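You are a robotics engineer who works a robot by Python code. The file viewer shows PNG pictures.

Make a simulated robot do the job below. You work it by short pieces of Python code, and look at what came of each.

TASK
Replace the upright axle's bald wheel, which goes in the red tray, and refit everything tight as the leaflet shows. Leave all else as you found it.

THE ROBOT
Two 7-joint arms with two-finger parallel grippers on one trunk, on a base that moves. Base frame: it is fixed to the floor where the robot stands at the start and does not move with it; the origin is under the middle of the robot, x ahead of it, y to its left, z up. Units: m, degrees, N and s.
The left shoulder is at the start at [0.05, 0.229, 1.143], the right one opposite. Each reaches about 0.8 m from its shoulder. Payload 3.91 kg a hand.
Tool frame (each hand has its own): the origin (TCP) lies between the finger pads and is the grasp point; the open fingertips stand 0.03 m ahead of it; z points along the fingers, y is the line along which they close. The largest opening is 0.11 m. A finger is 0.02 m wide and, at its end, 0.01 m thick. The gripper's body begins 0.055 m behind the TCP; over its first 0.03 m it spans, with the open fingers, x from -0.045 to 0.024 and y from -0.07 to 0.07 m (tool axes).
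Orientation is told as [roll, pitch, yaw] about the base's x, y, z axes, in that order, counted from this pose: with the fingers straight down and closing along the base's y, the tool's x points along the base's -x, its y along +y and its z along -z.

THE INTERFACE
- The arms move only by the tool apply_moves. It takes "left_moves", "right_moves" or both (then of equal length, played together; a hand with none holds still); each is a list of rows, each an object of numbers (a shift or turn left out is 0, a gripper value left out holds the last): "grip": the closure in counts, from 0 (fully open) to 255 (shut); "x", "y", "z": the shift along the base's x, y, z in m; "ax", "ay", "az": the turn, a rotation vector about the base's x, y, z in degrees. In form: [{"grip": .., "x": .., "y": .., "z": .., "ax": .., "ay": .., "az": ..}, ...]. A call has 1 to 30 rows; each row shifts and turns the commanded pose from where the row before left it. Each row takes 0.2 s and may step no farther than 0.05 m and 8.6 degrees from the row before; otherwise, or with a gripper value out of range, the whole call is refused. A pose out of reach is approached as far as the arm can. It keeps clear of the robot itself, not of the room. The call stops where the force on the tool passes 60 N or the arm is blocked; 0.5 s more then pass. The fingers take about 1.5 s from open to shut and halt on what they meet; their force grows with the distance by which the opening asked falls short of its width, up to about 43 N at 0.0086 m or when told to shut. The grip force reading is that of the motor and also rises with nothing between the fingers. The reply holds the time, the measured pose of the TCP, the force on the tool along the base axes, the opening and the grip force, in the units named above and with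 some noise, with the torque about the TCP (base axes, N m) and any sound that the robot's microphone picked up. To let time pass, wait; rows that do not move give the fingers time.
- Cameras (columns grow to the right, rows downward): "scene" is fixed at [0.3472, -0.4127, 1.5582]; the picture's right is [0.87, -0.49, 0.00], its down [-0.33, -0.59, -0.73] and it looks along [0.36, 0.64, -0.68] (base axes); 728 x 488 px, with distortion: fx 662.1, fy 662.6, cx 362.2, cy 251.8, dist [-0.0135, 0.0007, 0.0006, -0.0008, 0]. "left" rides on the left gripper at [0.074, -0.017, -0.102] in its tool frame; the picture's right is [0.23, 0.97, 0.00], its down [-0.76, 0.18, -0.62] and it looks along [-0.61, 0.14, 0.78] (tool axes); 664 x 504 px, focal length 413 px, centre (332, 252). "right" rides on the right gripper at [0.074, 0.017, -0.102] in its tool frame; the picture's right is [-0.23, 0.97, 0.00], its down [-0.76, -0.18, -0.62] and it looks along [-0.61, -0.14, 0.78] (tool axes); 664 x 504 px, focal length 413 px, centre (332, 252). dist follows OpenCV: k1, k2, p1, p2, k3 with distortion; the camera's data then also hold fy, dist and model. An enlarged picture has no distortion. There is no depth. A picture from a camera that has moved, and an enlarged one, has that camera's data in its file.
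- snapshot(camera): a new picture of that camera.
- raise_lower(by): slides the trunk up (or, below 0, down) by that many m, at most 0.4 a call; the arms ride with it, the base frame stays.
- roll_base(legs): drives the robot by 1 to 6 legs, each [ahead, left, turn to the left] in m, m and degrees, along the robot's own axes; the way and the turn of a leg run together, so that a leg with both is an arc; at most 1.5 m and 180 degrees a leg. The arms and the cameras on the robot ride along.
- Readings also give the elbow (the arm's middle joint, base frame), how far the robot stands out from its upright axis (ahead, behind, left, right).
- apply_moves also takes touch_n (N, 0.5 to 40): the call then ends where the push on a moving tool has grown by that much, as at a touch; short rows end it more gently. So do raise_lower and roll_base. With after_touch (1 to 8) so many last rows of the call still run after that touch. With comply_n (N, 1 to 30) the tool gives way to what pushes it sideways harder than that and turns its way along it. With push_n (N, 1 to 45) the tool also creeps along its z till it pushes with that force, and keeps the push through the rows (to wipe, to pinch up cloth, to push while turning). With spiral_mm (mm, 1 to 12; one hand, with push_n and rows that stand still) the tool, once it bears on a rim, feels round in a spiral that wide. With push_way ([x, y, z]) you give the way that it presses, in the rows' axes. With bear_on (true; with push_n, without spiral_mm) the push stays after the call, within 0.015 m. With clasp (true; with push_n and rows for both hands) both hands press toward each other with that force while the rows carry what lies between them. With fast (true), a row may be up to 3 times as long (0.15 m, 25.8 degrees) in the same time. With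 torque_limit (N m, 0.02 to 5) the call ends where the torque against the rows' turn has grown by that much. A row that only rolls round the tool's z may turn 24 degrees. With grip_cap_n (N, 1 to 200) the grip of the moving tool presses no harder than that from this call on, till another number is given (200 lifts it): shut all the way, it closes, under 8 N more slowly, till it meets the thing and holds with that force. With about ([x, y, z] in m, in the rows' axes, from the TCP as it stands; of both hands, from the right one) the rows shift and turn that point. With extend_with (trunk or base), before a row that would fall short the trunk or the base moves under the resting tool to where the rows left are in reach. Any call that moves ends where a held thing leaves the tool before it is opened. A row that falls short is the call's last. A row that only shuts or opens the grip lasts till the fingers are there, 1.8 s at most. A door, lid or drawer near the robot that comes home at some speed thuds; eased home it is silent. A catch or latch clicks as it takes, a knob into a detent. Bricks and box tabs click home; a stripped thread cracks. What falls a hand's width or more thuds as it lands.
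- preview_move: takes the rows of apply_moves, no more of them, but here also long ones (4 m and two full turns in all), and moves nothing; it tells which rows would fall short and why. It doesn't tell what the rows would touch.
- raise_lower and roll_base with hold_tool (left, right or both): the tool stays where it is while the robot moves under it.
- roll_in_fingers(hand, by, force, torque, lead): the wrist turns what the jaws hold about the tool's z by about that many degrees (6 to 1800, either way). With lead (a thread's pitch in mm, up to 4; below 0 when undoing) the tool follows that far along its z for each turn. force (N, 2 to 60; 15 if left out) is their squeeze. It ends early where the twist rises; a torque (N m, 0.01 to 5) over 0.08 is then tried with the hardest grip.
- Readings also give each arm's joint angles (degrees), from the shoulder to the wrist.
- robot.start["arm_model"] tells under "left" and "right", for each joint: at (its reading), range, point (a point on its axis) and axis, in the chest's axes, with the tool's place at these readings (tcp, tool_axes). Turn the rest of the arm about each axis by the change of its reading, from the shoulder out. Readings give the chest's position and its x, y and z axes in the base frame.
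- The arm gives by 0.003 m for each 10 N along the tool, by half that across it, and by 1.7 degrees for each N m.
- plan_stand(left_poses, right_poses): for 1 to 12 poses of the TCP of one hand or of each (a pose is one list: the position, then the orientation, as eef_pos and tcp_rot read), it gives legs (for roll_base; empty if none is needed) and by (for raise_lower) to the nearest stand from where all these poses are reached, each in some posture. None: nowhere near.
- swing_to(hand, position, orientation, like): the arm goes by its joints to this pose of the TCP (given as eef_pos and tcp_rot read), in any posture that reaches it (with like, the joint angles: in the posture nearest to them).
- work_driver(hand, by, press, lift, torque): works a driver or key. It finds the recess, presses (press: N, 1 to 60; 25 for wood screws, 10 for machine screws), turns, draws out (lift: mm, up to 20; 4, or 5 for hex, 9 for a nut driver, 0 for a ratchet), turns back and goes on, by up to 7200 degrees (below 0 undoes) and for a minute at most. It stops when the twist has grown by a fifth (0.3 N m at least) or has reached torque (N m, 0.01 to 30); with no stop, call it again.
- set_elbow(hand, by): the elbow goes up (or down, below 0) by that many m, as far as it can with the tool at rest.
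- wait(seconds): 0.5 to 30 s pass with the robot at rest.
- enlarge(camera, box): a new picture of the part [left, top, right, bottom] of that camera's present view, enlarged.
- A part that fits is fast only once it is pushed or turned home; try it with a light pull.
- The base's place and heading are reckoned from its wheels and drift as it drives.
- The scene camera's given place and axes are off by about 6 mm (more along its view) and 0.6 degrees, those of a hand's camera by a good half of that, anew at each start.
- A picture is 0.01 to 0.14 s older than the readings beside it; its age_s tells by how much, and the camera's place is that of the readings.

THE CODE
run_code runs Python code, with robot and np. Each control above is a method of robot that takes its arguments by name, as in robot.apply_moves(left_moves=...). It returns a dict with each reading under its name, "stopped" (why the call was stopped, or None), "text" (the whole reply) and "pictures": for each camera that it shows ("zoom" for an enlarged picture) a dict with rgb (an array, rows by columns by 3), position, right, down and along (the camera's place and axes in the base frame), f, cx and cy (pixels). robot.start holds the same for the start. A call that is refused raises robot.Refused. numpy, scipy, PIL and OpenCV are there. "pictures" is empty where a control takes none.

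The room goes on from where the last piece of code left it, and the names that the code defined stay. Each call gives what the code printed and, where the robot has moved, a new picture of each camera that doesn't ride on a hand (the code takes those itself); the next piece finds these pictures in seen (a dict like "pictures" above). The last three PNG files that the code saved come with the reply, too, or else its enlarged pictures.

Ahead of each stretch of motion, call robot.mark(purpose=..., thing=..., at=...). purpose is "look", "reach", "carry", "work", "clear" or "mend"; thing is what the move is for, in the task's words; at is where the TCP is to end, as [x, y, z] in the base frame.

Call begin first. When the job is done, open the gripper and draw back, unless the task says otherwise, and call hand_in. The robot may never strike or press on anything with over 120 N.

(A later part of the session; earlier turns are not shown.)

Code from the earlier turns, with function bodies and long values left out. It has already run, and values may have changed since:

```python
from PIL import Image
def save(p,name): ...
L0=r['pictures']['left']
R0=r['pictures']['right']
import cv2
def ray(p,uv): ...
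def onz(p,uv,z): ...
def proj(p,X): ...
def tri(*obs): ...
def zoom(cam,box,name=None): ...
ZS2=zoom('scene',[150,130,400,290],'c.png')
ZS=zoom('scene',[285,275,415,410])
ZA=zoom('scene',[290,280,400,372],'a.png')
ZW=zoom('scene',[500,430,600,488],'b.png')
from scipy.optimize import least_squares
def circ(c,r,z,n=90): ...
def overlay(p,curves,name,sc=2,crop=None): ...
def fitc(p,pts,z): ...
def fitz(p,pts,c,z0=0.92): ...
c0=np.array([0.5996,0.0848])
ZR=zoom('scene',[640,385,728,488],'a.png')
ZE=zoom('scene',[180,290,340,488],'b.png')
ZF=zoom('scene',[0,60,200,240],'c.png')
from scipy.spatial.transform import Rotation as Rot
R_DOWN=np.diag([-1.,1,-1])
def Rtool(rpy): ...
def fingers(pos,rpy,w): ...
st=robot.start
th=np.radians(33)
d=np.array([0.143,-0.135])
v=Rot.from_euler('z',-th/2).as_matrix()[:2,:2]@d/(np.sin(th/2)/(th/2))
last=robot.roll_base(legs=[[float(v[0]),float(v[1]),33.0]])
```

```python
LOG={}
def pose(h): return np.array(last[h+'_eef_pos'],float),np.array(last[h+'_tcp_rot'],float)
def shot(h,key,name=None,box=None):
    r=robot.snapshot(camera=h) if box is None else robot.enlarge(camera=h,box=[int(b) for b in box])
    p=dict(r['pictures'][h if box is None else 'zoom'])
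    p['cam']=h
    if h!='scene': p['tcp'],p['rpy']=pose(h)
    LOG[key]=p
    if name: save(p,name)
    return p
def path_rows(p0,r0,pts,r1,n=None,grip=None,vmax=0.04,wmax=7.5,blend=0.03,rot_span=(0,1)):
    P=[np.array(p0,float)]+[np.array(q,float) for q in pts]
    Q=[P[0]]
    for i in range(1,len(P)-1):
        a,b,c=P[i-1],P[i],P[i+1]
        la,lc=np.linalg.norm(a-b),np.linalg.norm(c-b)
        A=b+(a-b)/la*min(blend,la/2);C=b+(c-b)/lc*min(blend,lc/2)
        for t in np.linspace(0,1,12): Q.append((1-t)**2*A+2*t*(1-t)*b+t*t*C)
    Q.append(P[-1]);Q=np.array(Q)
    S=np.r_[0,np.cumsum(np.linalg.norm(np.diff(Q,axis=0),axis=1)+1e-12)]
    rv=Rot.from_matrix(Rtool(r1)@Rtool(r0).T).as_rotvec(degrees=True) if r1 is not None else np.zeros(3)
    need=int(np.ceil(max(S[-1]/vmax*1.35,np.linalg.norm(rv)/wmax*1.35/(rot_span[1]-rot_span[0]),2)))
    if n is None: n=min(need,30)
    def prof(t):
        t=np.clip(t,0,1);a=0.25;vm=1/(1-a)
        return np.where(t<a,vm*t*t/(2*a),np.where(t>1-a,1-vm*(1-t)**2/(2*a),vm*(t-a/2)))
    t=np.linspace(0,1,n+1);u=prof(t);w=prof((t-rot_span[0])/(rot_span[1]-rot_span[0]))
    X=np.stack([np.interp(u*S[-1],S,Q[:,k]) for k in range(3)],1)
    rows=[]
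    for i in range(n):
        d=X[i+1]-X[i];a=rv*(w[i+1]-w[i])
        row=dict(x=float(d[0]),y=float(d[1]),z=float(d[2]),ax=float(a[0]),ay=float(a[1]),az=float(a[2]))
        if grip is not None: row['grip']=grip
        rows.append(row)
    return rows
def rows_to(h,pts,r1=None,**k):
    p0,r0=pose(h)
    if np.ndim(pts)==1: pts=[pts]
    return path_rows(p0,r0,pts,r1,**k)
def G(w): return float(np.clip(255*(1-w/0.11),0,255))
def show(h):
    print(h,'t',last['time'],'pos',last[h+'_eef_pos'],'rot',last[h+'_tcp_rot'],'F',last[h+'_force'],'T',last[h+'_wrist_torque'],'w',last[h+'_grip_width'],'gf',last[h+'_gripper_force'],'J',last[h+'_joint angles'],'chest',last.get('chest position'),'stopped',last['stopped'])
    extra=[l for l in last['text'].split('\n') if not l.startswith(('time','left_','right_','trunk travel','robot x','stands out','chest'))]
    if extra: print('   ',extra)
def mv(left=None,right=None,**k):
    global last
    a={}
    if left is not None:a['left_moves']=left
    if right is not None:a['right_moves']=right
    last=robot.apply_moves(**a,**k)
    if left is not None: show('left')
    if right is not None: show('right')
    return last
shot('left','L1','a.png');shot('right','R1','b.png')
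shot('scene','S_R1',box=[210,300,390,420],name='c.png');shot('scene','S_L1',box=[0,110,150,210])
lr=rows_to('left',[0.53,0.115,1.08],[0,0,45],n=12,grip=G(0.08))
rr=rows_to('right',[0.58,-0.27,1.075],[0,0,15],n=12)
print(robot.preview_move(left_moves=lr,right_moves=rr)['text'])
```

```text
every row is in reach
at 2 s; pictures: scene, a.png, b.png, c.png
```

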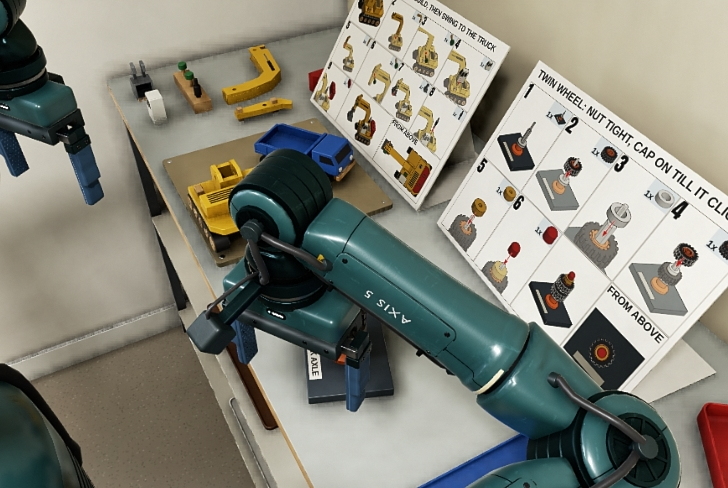

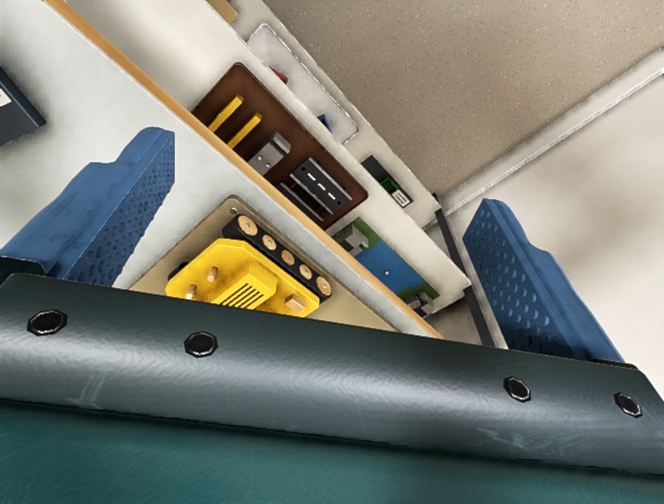

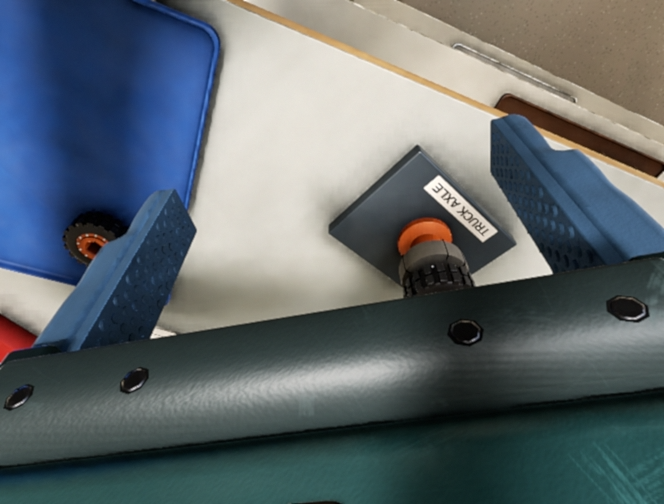

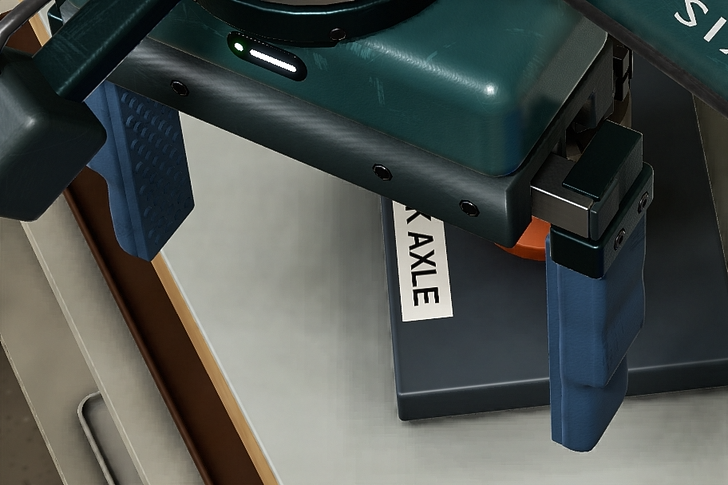

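```python
shot('right','R1z',box=[310,130,540,300],name='c.png')
robot.mark(purpose='reach',thing='cap on the upright axle',at=[0.598,0.085,0.997])
lr=rows_to('left',[0.565,0.10,1.06],[0,0,40],n=13,grip=G(0.07))
rr=rows_to('right',[0.735,-0.35,1.085],[0,0,5],n=13)
pv=robot.preview_move(left_moves=lr,right_moves=rr)['text'];print(pv)
if pv.startswith('every'):
    mv(lr,rr)
    shot('left','L2','a.png');shot('right','R2','b.png')
```

```text
every row is in reach
left t 5.3 pos [0.5642, 0.0997, 1.0604] rot [0.2, 0.2, 39.6] F [-0.3, -0.5, 0.1] T [-0.01, 0.02, 0.02] w 0.0699 gf 0.0 J [103.4, 5.7, -89.3, 73.2, -77.7, 96.1, -105.0] chest [0.1435, -0.1371, 1.1431] stopped None
    ["left joints allow a turn about the tool's z of: [60.0, -300.0]", "right joints allow a turn about the tool's z of: [310.0, -30.0]"]
right t 5.3 pos [0.7351, -0.3504, 1.0846] rot [0.4, 0.1, 5.4] F [0.4, 0.6, -0.5] T [-0.01, -0.02, 0.0] w 0.1103 gf 0.1 J [93.6, 83.0, -69.7, 93.5, -87.6, 113.6, -141.3] chest [0.1435, -0.1371, 1.1431] stopped None
    ["left joints allow a turn about the tool's z of: [60.0, -300.0]", "right joints allow a turn about the tool's z of: [310.0, -30.0]"]
at 5 s; pictures: scene, c.png, a.png, b.png
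```

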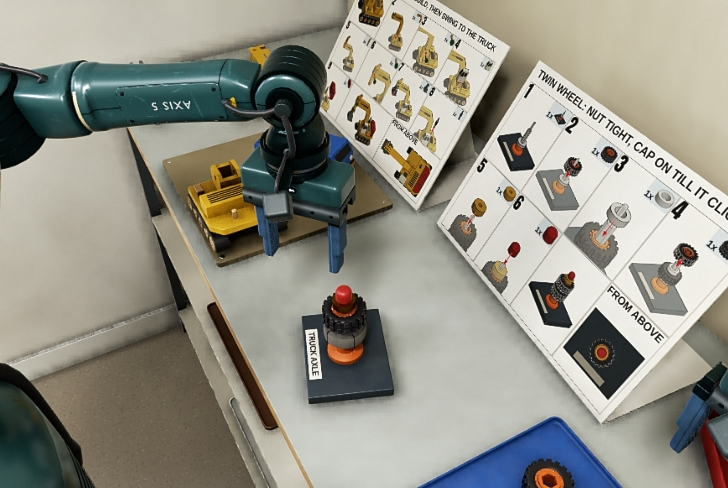

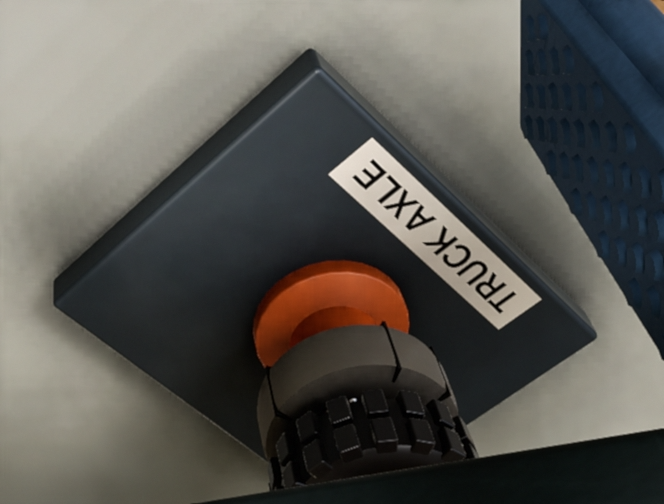

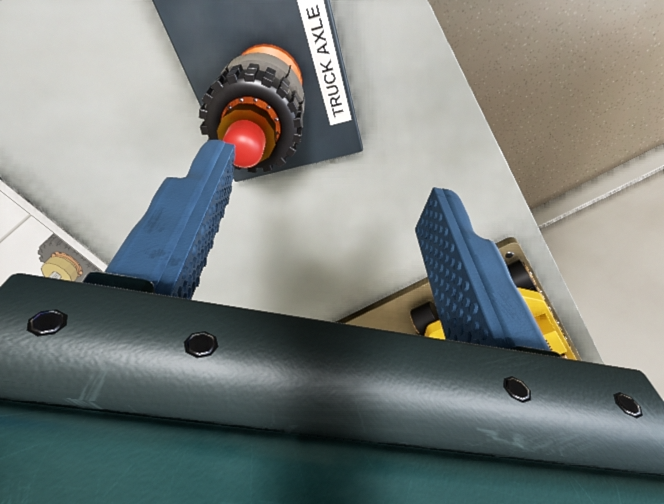

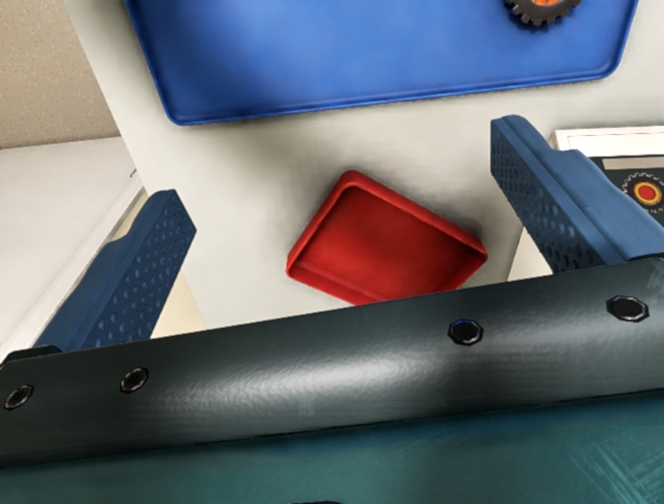

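```python
r=robot.snapshot(camera='left');print(r['text'],r.keys())
p=shot('left','L2z','a.png',box=[150,0,400,190])
print({k:v for k,v in p.items() if k!='rgb'})
print({k:v for k,v in LOG['L2'].items() if k!='rgb'})
shot('scene','S_L2','b.png',box=[235,190,385,290])
shot('left','L2f','c.png',box=[170,100,490,290])
print([onz(LOG['R2'],uv,0.873) for uv in [(350,178),(488,256),(285,273)]])
```

```text
taken dict_keys(['stopped', 'text', 'taken', 'pictures'])
{'position': array([0.5189, 0.0393, 1.1607]), 'right': array([-0.7974,  0.6034,  0.0042]), 'down': array([0.475 , 0.6234, 0.6211]), 'along': array([ 0.3721,  0.4972, -0.7838]), 'f': 1096.3, 'cx': 483.2, 'cy': 668.5, 'age_s': 0.024, 'cam': 'left', 'tcp': array([0.5642, 0.0997, 1.0604]), 'rpy': array([ 0.2,  0.2, 39.6])}
{'position': array([0.5189, 0.0393, 1.1607]), 'right': array([-0.7974,  0.6034,  0.0042]), 'down': array([0.475 , 0.6234, 0.6211]), 'along': array([ 0.3721,  0.4972, -0.7838]), 'f': 413.3, 'cx': 332.0, 'cy': 252.0, 'age_s': 0.024, 'cam': 'left', 'tcp': array([0.5642, 0.0997, 1.0604]), 'rpy': array([ 0.2,  0.2, 39.6])}
[array([ 0.8311, -0.3471,  0.873 ]), array([ 0.9351, -0.2221,  0.873 ]), array([ 0.929 , -0.4241,  0.873 ])]
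at 5 s; pictures: a.png, b.png, c.png
```

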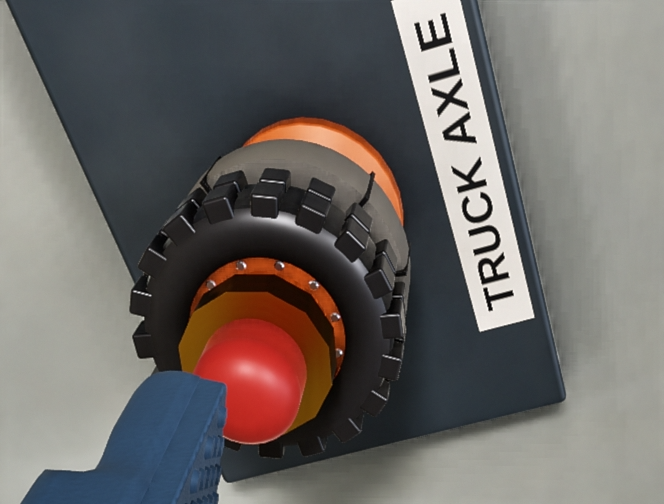

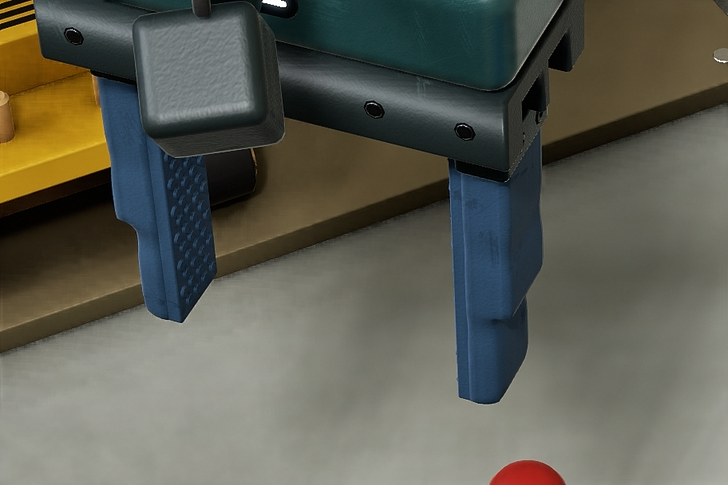

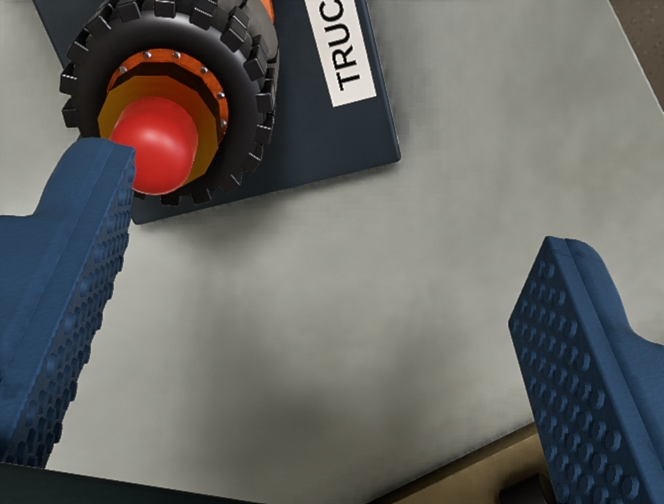

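```python
LOG['ZS']=dict(ZS,cam='scene');LOG['ZA']=dict(ZA,cam='scene');LOG['ZW']=dict(ZW,cam='scene');LOG['ZS2']=dict(ZS2,cam='scene')
def subpix(key,uv,w=4):
    g=cv2.cvtColor(LOG[key]['rgb'],cv2.COLOR_RGB2GRAY)
    c=cv2.cornerSubPix(g,np.array([[uv]],np.float32),(w,w),(-1,-1),(3,40,0.01))[0,0]
    return tuple(c) if np.linalg.norm(c-uv)<3 else uv
CAL={'scene':np.zeros(6),'left':np.zeros(6),'right':np.zeros(6)}
def cor(p,cal=None):
    c=(cal or CAL)[p['cam']]
    Rc=np.stack([p['right'],p['down'],p['along']],1)
    Rn=Rc@Rot.from_rotvec(c[3:]).as_matrix()
    q=dict(p);q['position']=p['position']+Rc@c[:3];q['right'],q['down'],q['along']=Rn.T
    return q
OBS=[]  # key, point name, uv, sigma px
def ob(key,name,uv,sp=False,sig=1.0): OBS.append((key,name,subpix(key,uv) if sp else uv,sig))
FOBS=[] # key, 3D point, uv, sigma
def fob(key,tcp,rpy,w,sx,sy,uv,sig=2.0): FOBS.append((key,np.array(tcp)+Rtool(rpy)@np.array([sx*.01,sy*w/2,.03]),uv,sig))
for n,uv in dict(LT1=(203,197),LT2=(244,194),LE1=(219,375),LE2=(263,371)).items(): ob('ZS',n,uv,True)
for n,uv in dict(LT1=(542,298),LT2=(499,329),LE1=(372,138),LE2=(328,174)).items(): ob('R1z',n,uv,True)
for n,uv in dict(LT1=(534,319),LT2=(479,331)).items(): ob('L2z',n,uv,True)
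ob('ZS','NL',(191,149),sig=2);ob('L2z','NL',(563,400),sig=2);ob('R1z','NL',(593,338),sig=2)
ob('ZS','FL',(465,122),sig=2);ob('L2z','FL',(227,481),sig=2)
ob('ZS','FR',(520,405),sig=2);ob('R1z','FR',(56,304),sig=2)
ob('ZS','NR',(214,440),sig=2);ob('R1z','NR',(318,69),sig=2)
tl,rl=LOG['L2']['tcp'],LOG['L2']['rpy']
fob('S_L2',tl,rl,0.0699,1,1,(181,323));fob('S_L2',tl,rl,0.0699,-1,1,(216,274));fob('S_L2',tl,rl,0.0699,1,-1,(458,397))
fob('L2f',tl,rl,0.0699,1,1,(547,236));fob('L2f',tl,rl,0.0699,-1,1,(509,323));fob('L2f',tl,rl,0.0699,1,-1,(135,149));fob('L2f',tl,rl,0.0699,-1,-1,(127,250),4)
tr,rr_=LOG['R1']['tcp'],LOG['R1']['rpy']
fob('S_R1',tr,rr_,0.1103,1,1,(150,262));fob('S_R1',tr,rr_,0.1103,-1,1,(194,207));fob('S_R1',tr,rr_,0.1103,1,-1,(551,441))
fob('R1',tr,rr_,0.1103,1,1,(490,120),1);fob('R1',tr,rr_,0.1103,-1,1,(491,174),1.5);fob('R1',tr,rr_,0.1103,1,-1,(175,189),1);fob('R1',tr,rr_,0.1103,-1,-1,(196.5,231),1)
def bundle(verbose=True):
    global CAL,PTS
    names=sorted({o[1] for o in OBS if sum(q[1]==o[1] for q in OBS)>1})
    X0=[tri(*[(LOG[k],uv) for k,n,uv,_ in OBS if n==nm])[0] for nm in names]
    def unpack(x): return dict(scene=x[:6],left=x[6:12],right=x[12:18]),dict(zip(names,x[18:].reshape(-1,3)))
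    def f(x):
        cal,P=unpack(x);C={k:cor(LOG[k],cal) for k in {o[0] for o in OBS+FOBS}};r=[]
        for k,n,uv,sg in OBS:
            if n in P: r+=list((proj(C[k],P[n])[0]-uv)/sg)
        for k,X,uv,sg in FOBS: r+=list((proj(C[k],X)[0]-uv)/sg)
        r+=list(x[:6]/np.array([.005,.005,.009,.008,.008,.008]))+list(x[6:18]/np.tile([.003,.003,.004,.005,.005,.005],2))
        return np.array(r)
    s_=least_squares(f,np.r_[np.zeros(18),np.ravel(X0)],x_scale=0.001,loss='soft_l1')
    CAL,PTS=unpack(s_.x)
    sd=np.sqrt(np.diag(np.linalg.inv(s_.jac.T@s_.jac)))
    print('cal',CAL)
    for i,nm in enumerate(names): print(nm,PTS[nm],sd[18+3*i:21+3*i])
    if verbose: print(np.round(s_.fun,1))
bundle()
zt=np.mean([PTS[k][2] for k in ('LT1','LT2','LE1','LE2')])
print(zt,fitc(cor(LOG['ZA']),[(274,392),(290,420),(320,438),(366,445),(410,436),(445,412),(460,382)],zt),np.mean([PTS[k] for k in ('NL','FL','FR','NR')],0))
```

```text
cal {'scene': array([-0.0034,  0.0045, -0.0006,  0.001 ,  0.0134,  0.0121]), 'left': array([-0.0003, -0.0002,  0.001 , -0.001 ,  0.0018,  0.0044]), 'right': array([ 0.0025,  0.001 ,  0.0031, -0.0098, -0.0037, -0.0015])}
FL [0.6838 0.1264 0.852 ] [0.0023 0.002  0.0039]
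FR [ 0.6293 -0.0013  0.8552] [0.0018 0.0012 0.0032]
LE1 [0.5421 0.0625 0.8574] [0.0012 0.0015 0.0032]
LE2 [0.5569 0.0562 0.8576] [0.0012 0.0013 0.003 ]
LT1 [0.5755 0.1414 0.8553] [0.0011 0.0016 0.003 ]
LT2 [0.5903 0.1351 0.8556] [0.0012 0.0016 0.003 ]
NL [0.5837 0.1674 0.8536] [0.0014 0.0023 0.0039]
NR [0.5284 0.0384 0.858 ] [0.0015 0.0018 0.004 ]
[-0.1  0.   0.2 -0.4 -0.2  0.4 -0.   0.  -0.4  0.1 -0.1 -0.2  0.1  0.4
  0.   0.   0.3  0.1  0.1 -0.1  0.5 -0.5 -0.2 -0.2  0.4 -0.4 -0.3  0.3
 -0.2  0.3 -0.1  0.3  0.1  0.2  0.  -0.  -0.  -0.   0.6  0.5  1.1 -1.4
 -2.2 -0.7  0.  -0.7 -1.3  2.   0.5 -0.7 -0.2  0.9 -0.1  1.9  0.6  0.5
 -0.8 -0.6  0.3 -0.3 -0.6  0.1 -0.6 -0.8  1.7  1.  -0.7  0.9 -0.1  0.1
  1.7  1.5 -0.1 -0.1  0.3 -0.2  0.4  0.9  0.8  0.3  0.8 -2.  -0.7 -0.3]
0.8564741841327607 (array([0.6058, 0.0822, 0.0244]), np.float64(0.000356052016960956)) [0.6063 0.0827 0.8547]
at 5 s; pictures: none, as the robot has not moved
```

```python
def az_of(key,uv,z,c): 
    d=onz(cor(LOG[key]),uv,z)[:2]-c; return round(np.degrees(np.arctan2(d[1],d[0]))%360,1),round(np.linalg.norm(d),4)
c1=np.array([0.6045,0.0825])
bs=[(297,152),(309,173),(334,187),(365,190),(396,181),(415,162),(421,139)]
bl=[(210,286),(241,265),(280,265),(314,285),(335,317),(339,354)]
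for z in (0.942,0.945):
  print([az_of('ZA',uv,z,c1) for uv in bs]);print([az_of('L2z',uv,z,c1) for uv in bl])
LEVEL=[['LT1','LT2','LE1','LE2'],['NL','FL','FR','NR']]
def bundle(verbose=True):
    global CAL,PTS,AX
    names=sorted({o[1] for o in OBS if sum(q[1]==o[1] for q in OBS)>1})
    X0=[tri(*[(LOG[k],uv) for k,n,uv,_ in OBS if n==nm])[0] for nm in names]
    def unpack(x): return dict(scene=x[:6],left=x[6:12],right=x[12:18]),x[18:23],dict(zip(names,x[23:].reshape(-1,3)))
    def f(x):
        cal,a,P=unpack(x);C={k:cor(LOG[k],cal) for k in {o[0] for o in OBS+FOBS+BOBS}};r=[]
        for k,n,uv,sg in OBS:
            if n in P: r+=list((proj(C[k],P[n])[0]-uv)/sg)
        for k,X,uv,sg in FOBS: r+=list((proj(C[k],X)[0]-uv)/sg)
        for k,i,uv,sg in BOBS:
            t=a[4]+i*np.pi/6; r+=list((proj(C[k],[a[0]+a[3]*np.cos(t),a[1]+a[3]*np.sin(t),a[2]])[0]-uv)/sg)
        zl=np.mean([P[k][2] for k in LEVEL[0]])
        r+=[(P[k][2]-zl)/0.0001 for k in LEVEL[0]]+[(P[k][2]-zl+0.0006)/0.0003 for k in LEVEL[1]]
        r+=list((np.mean([P[k][:2] for k in LEVEL[1]],0)-a[:2])/0.0004)
        r+=list(x[:6]/np.array([.005,.005,.009,.008,.008,.008]))+list(x[6:18]/np.tile([.003,.003,.004,.005,.005,.005],2))
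        return np.array(r)
    s_=least_squares(f,np.r_[np.zeros(18),[0.604,0.083,0.945,0.0147,B0],np.ravel(X0)],x_scale=0.001,loss='soft_l1')
    CAL,AX,PTS=unpack(s_.x)
    sd=np.sqrt(np.diag(np.linalg.inv(s_.jac.T@s_.jac)))
    print('cal',CAL);print('axle',AX,sd[18:23])
    for i,nm in enumerate(names): print(nm,PTS[nm],sd[23+3*i:26+3*i])
    if verbose: print(np.round(s_.fun,1))
```

```text
[(np.float64(164.0), np.float64(0.0138)), (np.float64(193.9), np.float64(0.0144)), (np.float64(223.0), np.float64(0.0151)), (np.float64(250.6), np.float64(0.0156)), (np.float64(278.8), np.float64(0.0161)), (np.float64(305.5), np.float64(0.016)), (np.float64(332.6), np.float64(0.0159))]
[(np.float64(279.6), np.float64(0.0146)), (np.float64(248.4), np.float64(0.0146)), (np.float64(218.1), np.float64(0.0145)), (np.float64(188.2), np.float64(0.0142)), (np.float64(157.8), np.float64(0.0141)), (np.float64(126.1), np.float64(0.0144))]
[(np.float64(174.6), np.float64(0.0145)), (np.float64(201.1), np.float64(0.0163)), (np.float64(225.9), np.float64(0.0176)), (np.float64(249.3), np.float64(0.0183)), (np.float64(273.6), np.float64(0.0183)), (np.float64(297.4), np.float64(0.0173)), (np.float64(322.7), np.float64(0.0161))]
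[(np.float64(274.7), np.float64(0.0148)), (np.float64(245.2), np.float64(0.0154)), (np.float64(217.1), np.float64(0.0156)), (np.float64(189.8), np.float64(0.0153)), (np.float64(161.7), np.float64(0.0148)), (np.float64(131.2), np.float64(0.0144))]
at 5 s; pictures: none, as the robot has not moved
```

```python
B0=np.radians(10)
BOBS=[('ZA',5+i,uv,1.0) for i,uv in enumerate(bs)]+[('L2z',9-i,uv,1.0) for i,uv in enumerate(bl)]
bundle()
c1=AX[:2];A=cor(LOG['ZA'])
print('nut top',fitz(A,[(295,107),(308,131),(336,145),(372,146),(403,135),(420,115),(420,92),(299,85)],c1,0.96))
print('cap bot',fitz(A,[(316,98),(328,117),(358,126),(388,117),(400,96)],c1,0.965))
```

```text
cal {'scene': array([-0.003 ,  0.006 ,  0.0002,  0.0031,  0.0123,  0.0104]), 'left': array([-0.0006, -0.    ,  0.0007, -0.0004,  0.003 ,  0.004 ]), 'right': array([ 0.0023,  0.0009,  0.0031, -0.0106, -0.0023, -0.    ])}
axle [0.6054 0.0826 0.9406 0.0147 0.1319] [0.0007 0.0007 0.0013 0.0001 0.0079]
FL [0.6815 0.125  0.8562] [0.0014 0.0012 0.0022]
FR [ 0.6288 -0.0011  0.8563] [0.0011 0.0008 0.0022]
LE1 [0.5424 0.0633 0.8569] [0.0007 0.0008 0.0021]
LE2 [0.5573 0.0571 0.8569] [0.0007 0.0008 0.0021]
LT1 [0.5749 0.1408 0.8569] [0.0008 0.0011 0.0021]
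LT2 [0.5898 0.1347 0.8569] [0.0008 0.0011 0.0022]
NL [0.5828 0.1662 0.8563] [0.0009 0.0012 0.0022]
NR [0.5291 0.0397 0.8563] [0.0007 0.0008 0.0022]
[-0.1 -0.1  0.3 -0.3  0.   0.5  0.4  0.2 -0.7  0.2 -0.4 -0.3  0.2  0.3
  0.4 -0.   0.6  0.1  0.4  0.1  0.4 -0.8 -0.  -0.5  0.4 -0.1 -1.2 -0.3
 -0.5  0.  -0.4  0.3  0.1  0.5  0.3  0.2  0.4 -0.   1.2  0.3  1.9 -1.5
 -1.5 -0.7  0.  -0.8 -1.3  1.8  1.1 -0.8  0.   0.8 -0.3  1.6  0.6  0.2
 -0.9 -0.5  0.2 -0.5 -0.7 -0.  -0.8 -0.6  1.5  1.2  0.1 -1.2 -0.4 -0.1
 -0.3  0.5  0.7  0.6 -0.2  0.3  0.6  0.2 -1.1 -0.3  0.2 -1.1 -0.4  0.7
 -0.9  0.7  0.1  0.   0.7  0.3 -0.4 -0.8 -0.   0.  -0.   0.  -0.1 -0.1
 -0.   0.   0.2 -0.4 -0.6  1.2  0.   0.4  1.5  1.3 -0.2 -0.   0.2 -0.1
  0.6  0.8  0.8  0.3  0.8 -2.1 -0.5 -0. ]
nut top (array([0.9558, 0.0149]), np.float64(0.0004358901853137812))
cap bot (array([0.9577, 0.0098]), np.float64(0.00022004194959892621))
at 5 s; pictures: none, as the robot has not moved
```

```python
robot.mark(purpose='reach',thing='cap on the upright axle',at=[0.6054,0.0826,0.990])
mv(left=rows_to('left',[0.6054,0.0826,1.014],[0,0,86],grip=G(0.046))+[{}])
shot('left','L3','a.png');shot('left','L3z','b.png',box=[210,30,450,250]);shot('scene','S_L3','c.png',box=[290,245,400,335])
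```

```text
left t 7.7 pos [0.606, 0.0821, 1.0129] rot [0.0, -0.3, 86.7] F [-0.3, 0.1, -0.4] T [0.0, -0.01, 0.03] w 0.046 gf 0.0 J [100.6, -3.0, -95.1, 60.7, -78.2, 90.4, -63.0] chest [0.1436, -0.1372, 1.1433] stopped None
    ["left joints allow a turn about the tool's z of: [110.0, -240.0]"]
at 8 s; pictures: scene, a.png, b.png, c.png
```

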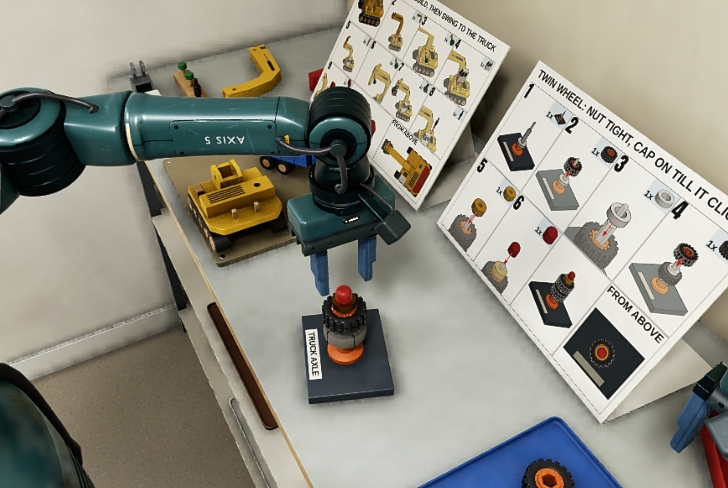

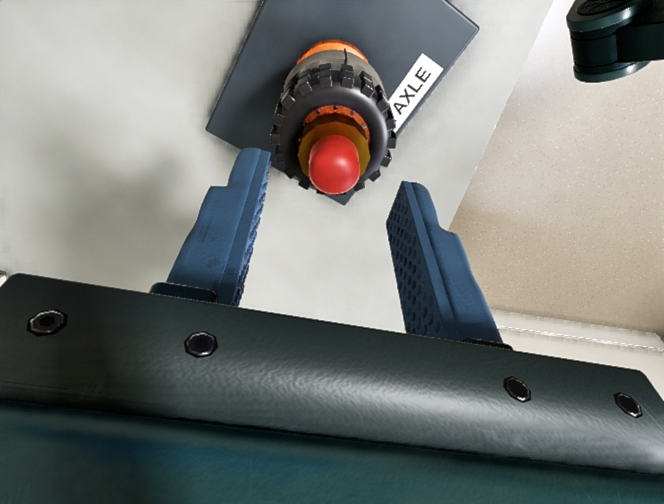

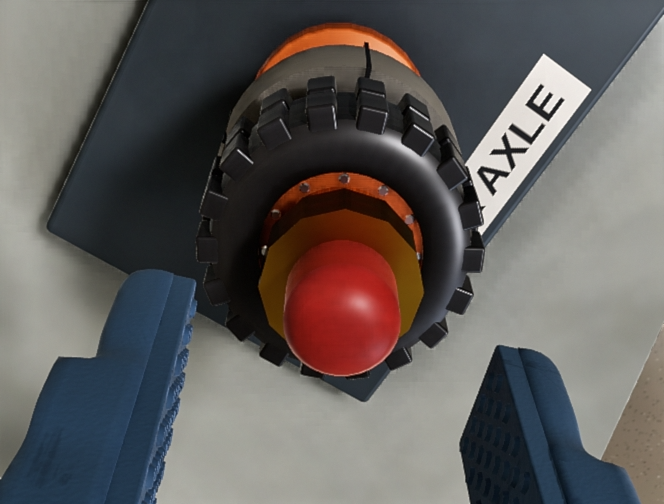

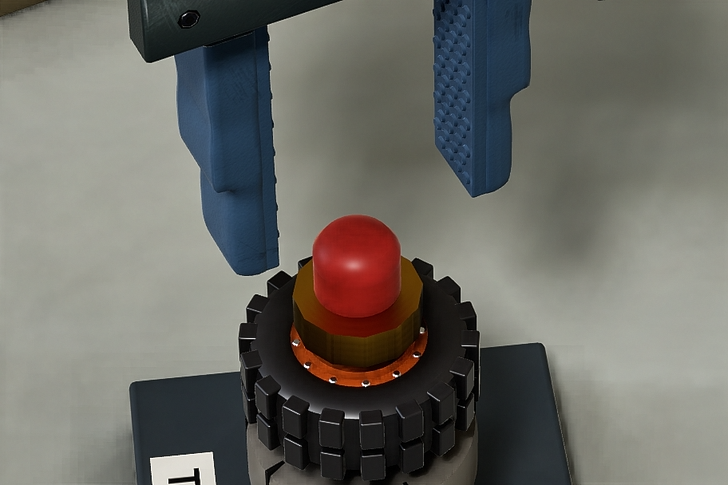

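```python
ob('L3z','LE1',(592,89),True);ob('L3z','LE2',(543,53),True);ob('L3z','FL',(47,229),sig=2);ob('L3z','NL',(366,401),sig=2);ob('L3','NR',(479,29),sig=1)
b3=[(264,252),(275,214),(305,187),(345,179),(383,190),(409,219),(419,256)]
print([az_of('L3z',uv,AX[2],AX[:2]) for uv in b3])
BOBS+=[('L3z',12-i,uv,1.0) for i,uv in enumerate(b3)]
tl,rl=LOG['L3']['tcp'],LOG['L3']['rpy']
fob('S_L3',tl,rl,0.046,1,1,(279,266));fob('S_L3',tl,rl,0.046,1,-1,(473,197));fob('S_L3',tl,rl,0.046,-1,-1,(435,147))
fob('L3z',tl,rl,0.046,1,1,(498,345));fob('L3z',tl,rl,0.046,-1,1,(459,450),3);fob('L3z',tl,rl,0.046,1,-1,(196,279))
bundle()
c1=AX[:2];A=cor(LOG['ZA'])
print('nut top',fitz(A,[(295,107),(308,131),(336,145),(372,146),(403,135),(420,115),(420,92),(299,85)],c1,0.96))
print('cap bot',fitz(A,[(316,98),(328,117),(358,126),(388,117),(400,96)],c1,0.965))
print([az_of('L3z',uv,0.956,c1) for uv in [(258,285),(269,245),(300,217),(344,208),(386,221),(414,253),(423,295)]])
```

```text
[(np.float64(10.6), np.float64(0.015)), (np.float64(339.8), np.float64(0.0145)), (np.float64(308.8), np.float64(0.0141)), (np.float64(277.7), np.float64(0.0138)), (np.float64(247.1), np.float64(0.0139)), (np.float64(216.1), np.float64(0.014)), (np.float64(185.3), np.float64(0.0149))]
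cal {'scene': array([ 0.0006,  0.0039,  0.0007, -0.0004,  0.0073,  0.0125]), 'left': array([-0.001 , -0.0004,  0.0008,  0.0004,  0.0092,  0.0031]), 'right': array([ 0.0018,  0.0018,  0.0034, -0.0042,  0.0011, -0.0008])}
axle [0.6049 0.0831 0.9394 0.0147 0.1357] [0.0002 0.0002 0.0005 0.0001 0.0054]
FL [0.6806 0.126  0.8544] [0.0006 0.0006 0.0009]
FR [ 0.6282 -0.0006  0.8544] [0.0007 0.0006 0.0009]
LE1 [0.5416 0.0642 0.855 ] [0.0004 0.0004 0.0009]
LE2 [0.5565 0.058  0.8551] [0.0004 0.0004 0.0009]
LT1 [0.5738 0.1417 0.8551] [0.0004 0.0005 0.0009]
LT2 [0.5887 0.1356 0.8551] [0.0004 0.0004 0.0009]
NL [0.5814 0.1671 0.8545] [0.0005 0.0006 0.0009]
NR [0.5285 0.0405 0.8544] [0.0005 0.0005 0.0009]
[-0.2  0.   0.1 -0.3  0.1  0.4  0.4  0.2 -1.  -0.1 -0.6 -0.5  0.6  0.5
  0.7  0.1  0.4  0.4  0.3  0.2  0.1 -0.6 -0.1 -0.7  0.4 -0.4 -1.2 -0.8
 -0.6 -0.1 -0.1  0.4 -0.1  0.5  0.6  0.2  0.4  0.4  0.2 -0.3  0.  -0.2
 -0.1 -0.4 -0.9 -0.3  0.4 -0.2  1.8 -0.5  2.5 -2.4 -1.  -1.6 -1.4  0.9
 -2.8  3.4 -0.3  0.6 -0.8  1.4 -0.2  1.5  0.6  0.1 -1.2 -0.6  0.1 -0.4
 -0.8  0.1 -1.2 -0.8  1.   1.3  3.4  1.4 -0.4  2.  -1.2 -1.1  0.2 -4.4
 -0.1 -3.   2.9 -2.7 -0.  -0.9 -0.5  0.2 -0.3  0.8  0.8  0.8 -0.1  0.3
  0.7 -0.  -1.  -0.7  0.2 -0.9 -0.3  0.9 -0.8  0.9  0.2  0.2  0.8  0.5
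 -0.3 -0.6  1.2 -0.6  0.3  0.7 -0.7  0.3 -0.5 -1.   0.7 -0.   1.1  0.1
 -2.   0.2  0.   0.  -0.1 -0.   0.1 -0.1 -0.  -0.1 -0.5  0.3  0.1  0.8
  0.1 -0.   0.9  1.6 -0.3 -0.1  0.2  0.1  1.8  0.6  0.6  0.6  0.8 -0.8
  0.2 -0.2]
nut top (array([0.9545, 0.0149]), np.float64(0.0005494282054228066))
cap bot (array([0.9565, 0.0098]), np.float64(0.0003104703940787334))
[(np.float64(4.4), np.float64(0.0152)), (np.float64(335.0), np.float64(0.0156)), (np.float64(307.5), np.float64(0.0157)), (np.float64(279.1), np.float64(0.0155)), (np.float64(250.5), np.float64(0.0151)), (np.float64(220.4), np.float64(0.0145)), (np.float64(187.5), np.float64(0.0146))]
at 8 s; pictures: none, as the robot has not moved
```

```python
axle=np.array([0.6049,0.0831])
robot.mark(purpose='reach',thing='cap on the upright axle',at=[*axle,0.988])
mv(left=rows_to('left',[*axle,0.9882],[0,0,87],n=4)+[{}])
shot('left','L4z','a.png',box=[230,70,450,270])
mv(left=[{'grip':255},{},{}],grip_cap_n=25)
shot('left','L5z','b.png',box=[230,70,450,270]);shot('scene','S_L5','c.png',box=[285,275,415,410])
```

```text
left t 8.8 pos [0.6065, 0.0837, 0.9889] rot [0.0, -0.3, 86.7] F [-0.1, 0.2, 1.0] T [-0.02, -0.01, -0.02] w 0.046 gf 0.1 J [98.4, -2.6, -96.5, 62.0, -79.6, 88.1, -62.4] chest [0.1436, -0.1372, 1.1433] stopped None
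    ["left joints allow a turn about the tool's z of: [110.0, -240.0]"]
left t 10.6 pos [0.6062, 0.0835, 0.989] rot [-0.5, -0.1, 86.6] F [0.4, 0.9, 0.5] T [0.03, -0.03, -0.01] w 0.0189 gf 23.6 J [98.4, -2.3, -96.4, 62.6, -79.7, 87.7, -62.2] chest [0.1436, -0.1372, 1.1433] stopped None
    ["left joints allow a turn about the tool's z of: [110.0, -240.0]"]
at 11 s; pictures: scene, a.png, b.png, c.png
```

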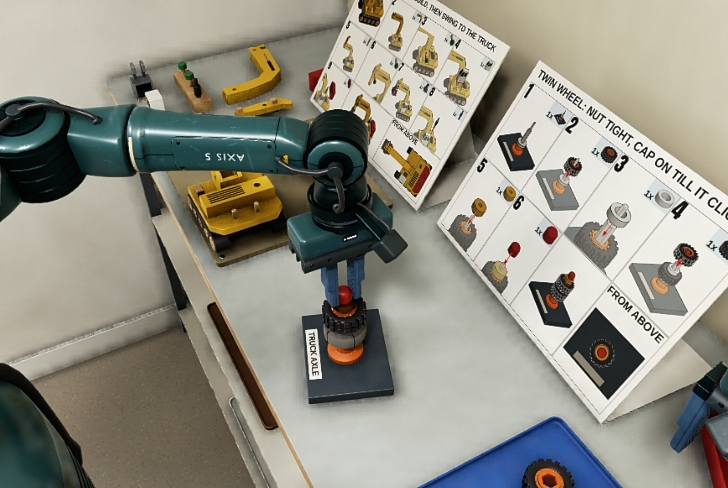

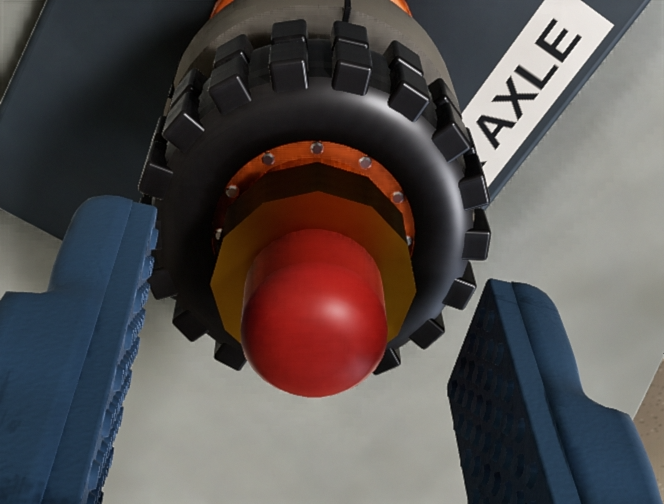

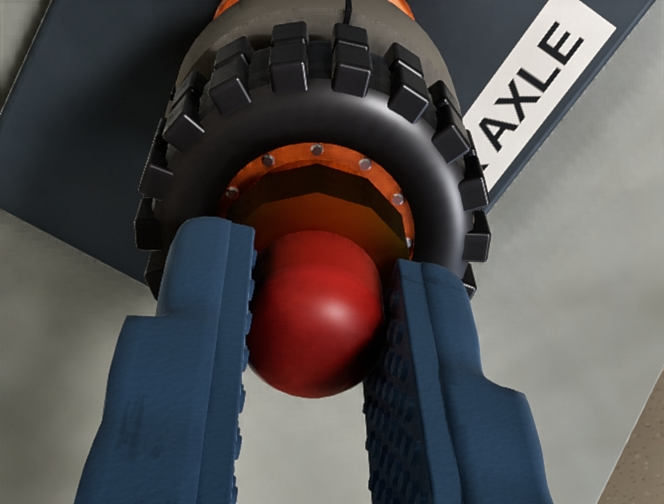

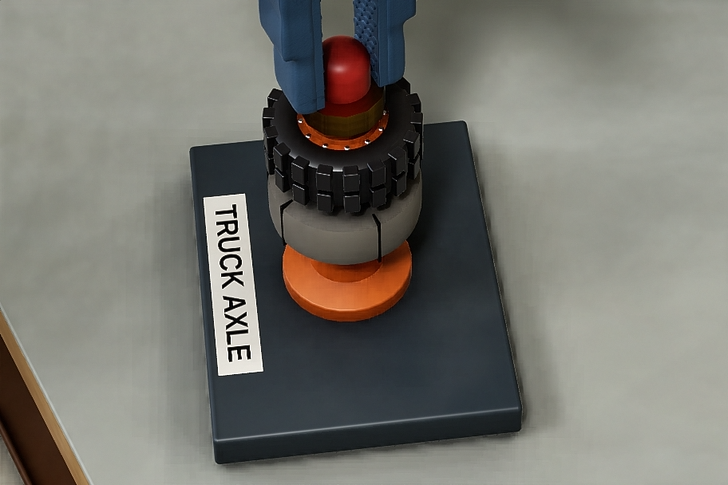

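```python
robot.mark(purpose='work',thing='cap on the upright axle',at=[0.606,0.0835,1.02])
mv(left=[{'z':0.0015}]*4+[{},{}])
shot('left','L6z','b.png',box=[230,70,450,270]);shot('scene','S_L6','c.png',box=[285,275,415,410])
```

```text
left t 12.0 pos [0.6056, 0.0832, 0.9959] rot [-0.2, -0.1, 86.5] F [0.3, -0.9, 0.6] T [0.0, 0.01, 0.01] w 0.0191 gf 23.1 J [98.9, -2.3, -96.0, 62.3, -79.4, 88.3, -62.3] chest [0.1437, -0.1372, 1.1433] stopped None
    ["left joints allow a turn about the tool's z of: [110.0, -240.0]", 'heard: pop']
at 12 s; pictures: scene, b.png, c.png
```

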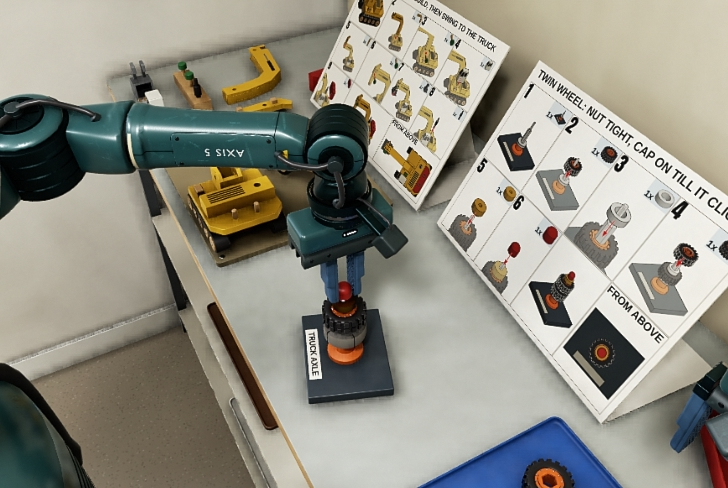

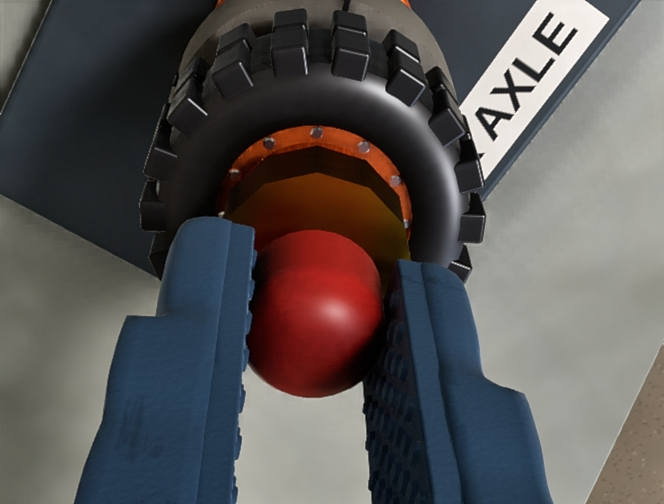

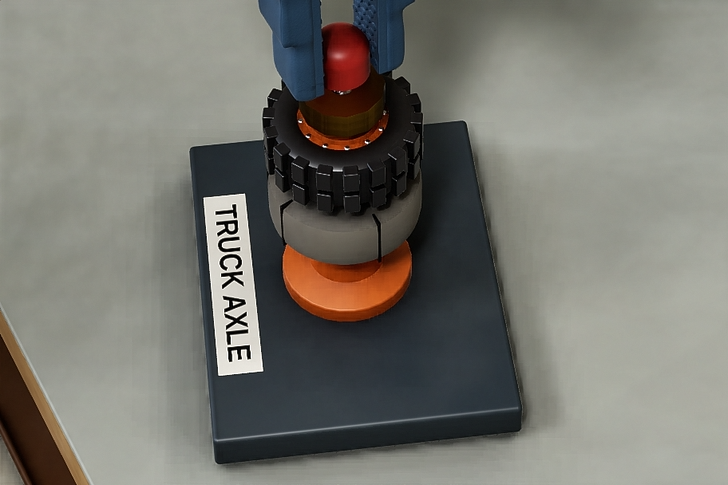

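```python
CMD={'left':[np.array([0.6058,0.0834,0.995]),np.array([-0.1,-0.1,86.7])],'right':[np.array([0.735,-0.35,1.085]),np.array([0.1,0,5.1])]}
def rpy_of(R): return Rot.from_matrix(R@R_DOWN.T).as_euler('xyz',degrees=True)
def rows_to(h,pts,r1=None,**k):
    p0,r0=CMD[h]
    if np.ndim(pts)==1: pts=[pts]
    return path_rows(p0,r0,pts,r1,**k)
def show(h):
    print(h,'t',last['time'],'pos',last[h+'_eef_pos'],'rot',last[h+'_tcp_rot'],'cmd',CMD[h][0],np.round(CMD[h][1],1),'F',last[h+'_force'],'T',last[h+'_wrist_torque'],'w',last[h+'_grip_width'],'gf',last[h+'_gripper_force'],'J',last[h+'_joint angles'],'chestz',last['chest position'][2],'stopped',last['stopped'])
    extra=[l for l in last['text'].split('\n') if not l.startswith(('time','left_eef','left_tcp','left_force:','left_wrist','left_grip','left_joint','left_elbow','right_eef','right_tcp','right_force:','right_wrist','right_grip','right_joint','right_elbow','trunk travel','robot x','stands out','chest','left joints','right joints'))]
    if extra: print('   ',extra)
def mv(left=None,right=None,**k):
    global last
    a={}
    if left is not None:a['left_moves']=left
    if right is not None:a['right_moves']=right
    last=robot.apply_moves(**a,**k)
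    for h,rows in (('left',left),('right',right)):
        if rows is None: continue
        p,r=CMD[h];p0=p.copy();R=Rtool(r)
        for w in rows:
            p=p+np.array([w.get(c,0) for c in 'xyz']);R=Rot.from_rotvec([w.get(c,0) for c in ('ax','ay','az')],degrees=True).as_matrix()@R
        r1=rpy_of(R)
        if last['stopped'] or 'push_n' in k or 'comply_n' in k:
            mp,mr=pose(h)
            moved=np.abs(p-p0)>1e-4
            if 'push_n' in k: moved[2]=True
            if 'comply_n' in k or 'spiral_mm' in k: moved[:]=True
            p=np.where(moved,mp,p); r1=np.where(np.abs(r1-r)>0.3,mr,r1)
        CMD[h]=[p,r1]
        show(h)
    return last
CAP_ON=np.array([0.6058,0.0834,0.989])
CAP_AT=np.array([0.56,0.28])
rows=rows_to('left',[[0.6058,0.0834,1.035],[*CAP_AT,0.99],[*CAP_AT,0.882]],[0,0,86.7],blend=0.025,vmax=0.035)
pv=robot.preview_move(left_moves=rows)['text'];print(pv,len(rows))
print(robot.preview_move(left_moves=rows_to('left',[[0.6058,0.0834,1.035],[0.55,-0.075,1.0],[0.55,-0.075,0.875]]))['text'])
if pv.startswith('every'):
    robot.mark(purpose='carry',thing='cap',at=[*CAP_AT,0.8735])
    mv(left=rows)
    mv(left=[{'z':-0.002}]*8,touch_n=2.5)
    shot('left','L7z','b.png',box=[230,70,450,270]);shot('scene','S_L7','c.png',box=[290,280,400,372])
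```

```text
every row is in reach 13
every row is in reach
left t 15.1 pos [0.5592, 0.2792, 0.8809] rot [-0.1, 0.0, 86.6] cmd [0.56  0.28  0.882] [ 0.   0.  86.7] F [-0.2, 0.3, 0.8] T [0.02, -0.01, 0.02] w 0.0191 gf 23.4 J [88.5, 19.8, -101.7, 64.1, -85.9, 78.3, -82.3] chestz 1.1427 stopped None
left t 17.2 pos [0.5603, 0.2798, 0.8702] rot [-0.1, 0.0, 86.6] cmd [0.56   0.28   0.8702] [ 0.   0.  86.7] F [0.3, 0.2, 0.8] T [0.0, -0.01, -0.01] w 0.0191 gf 23.5 J [87.3, 19.4, -101.9, 63.2, -86.4, 77.3, -82.7] chestz 1.1427 stopped stopped in row 8 (left hand): the force on the tool changed by as much as was asked; the commanded pose now lies on the row's line, as far along as the tool got
    ["stopped in row 8 (left hand): the force on the tool changed by as much as was asked; the commanded pose now lies on the row's line, as far along as the tool got"]
at 17 s; pictures: scene, b.png, c.png
```

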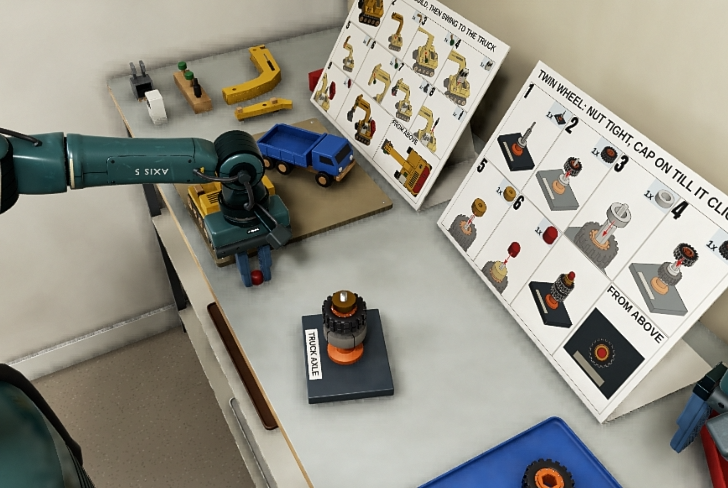

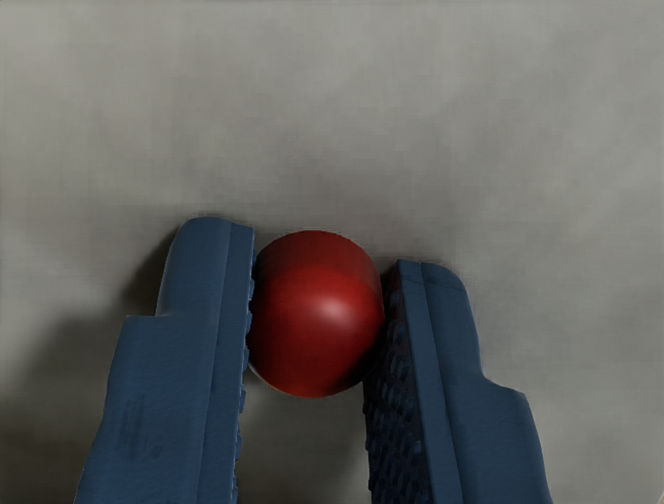

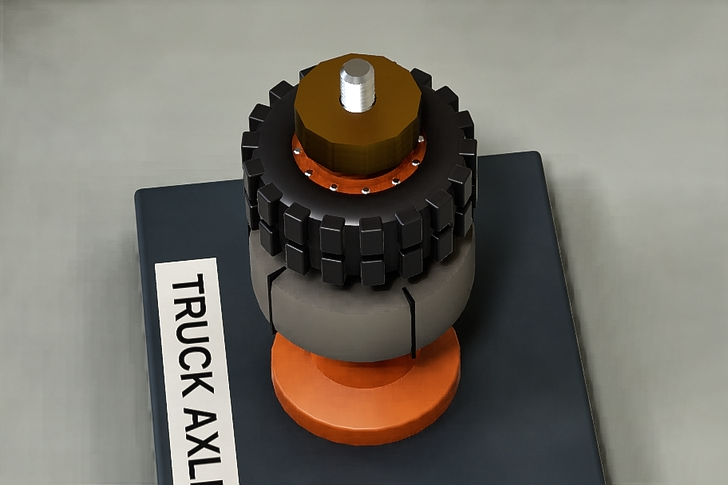

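```python
CAP_PUT=CMD['left'][0].copy()
p=shot('scene','S_stud',box=[284,262,405,343]); print(p['f'])
im=cv2.resize(p['rgb'][130:310,270:450],None,fx=5,fy=5,interpolation=cv2.INTER_CUBIC);Image.fromarray(im).save('a.png')
A=cor(p);c1=AX[:2]
overlay(A,[circ(c1,0.003,0.967),circ(c1,0.004,0.955),circ(c1,0.015,0.955),circ(c1,0.015,0.9445),circ(c1,0.0147,0.9394)],'b.png',sc=5,crop=[270,130,450,330])
```

```text
3967.0
at 17 s; pictures: a.png, b.png
```

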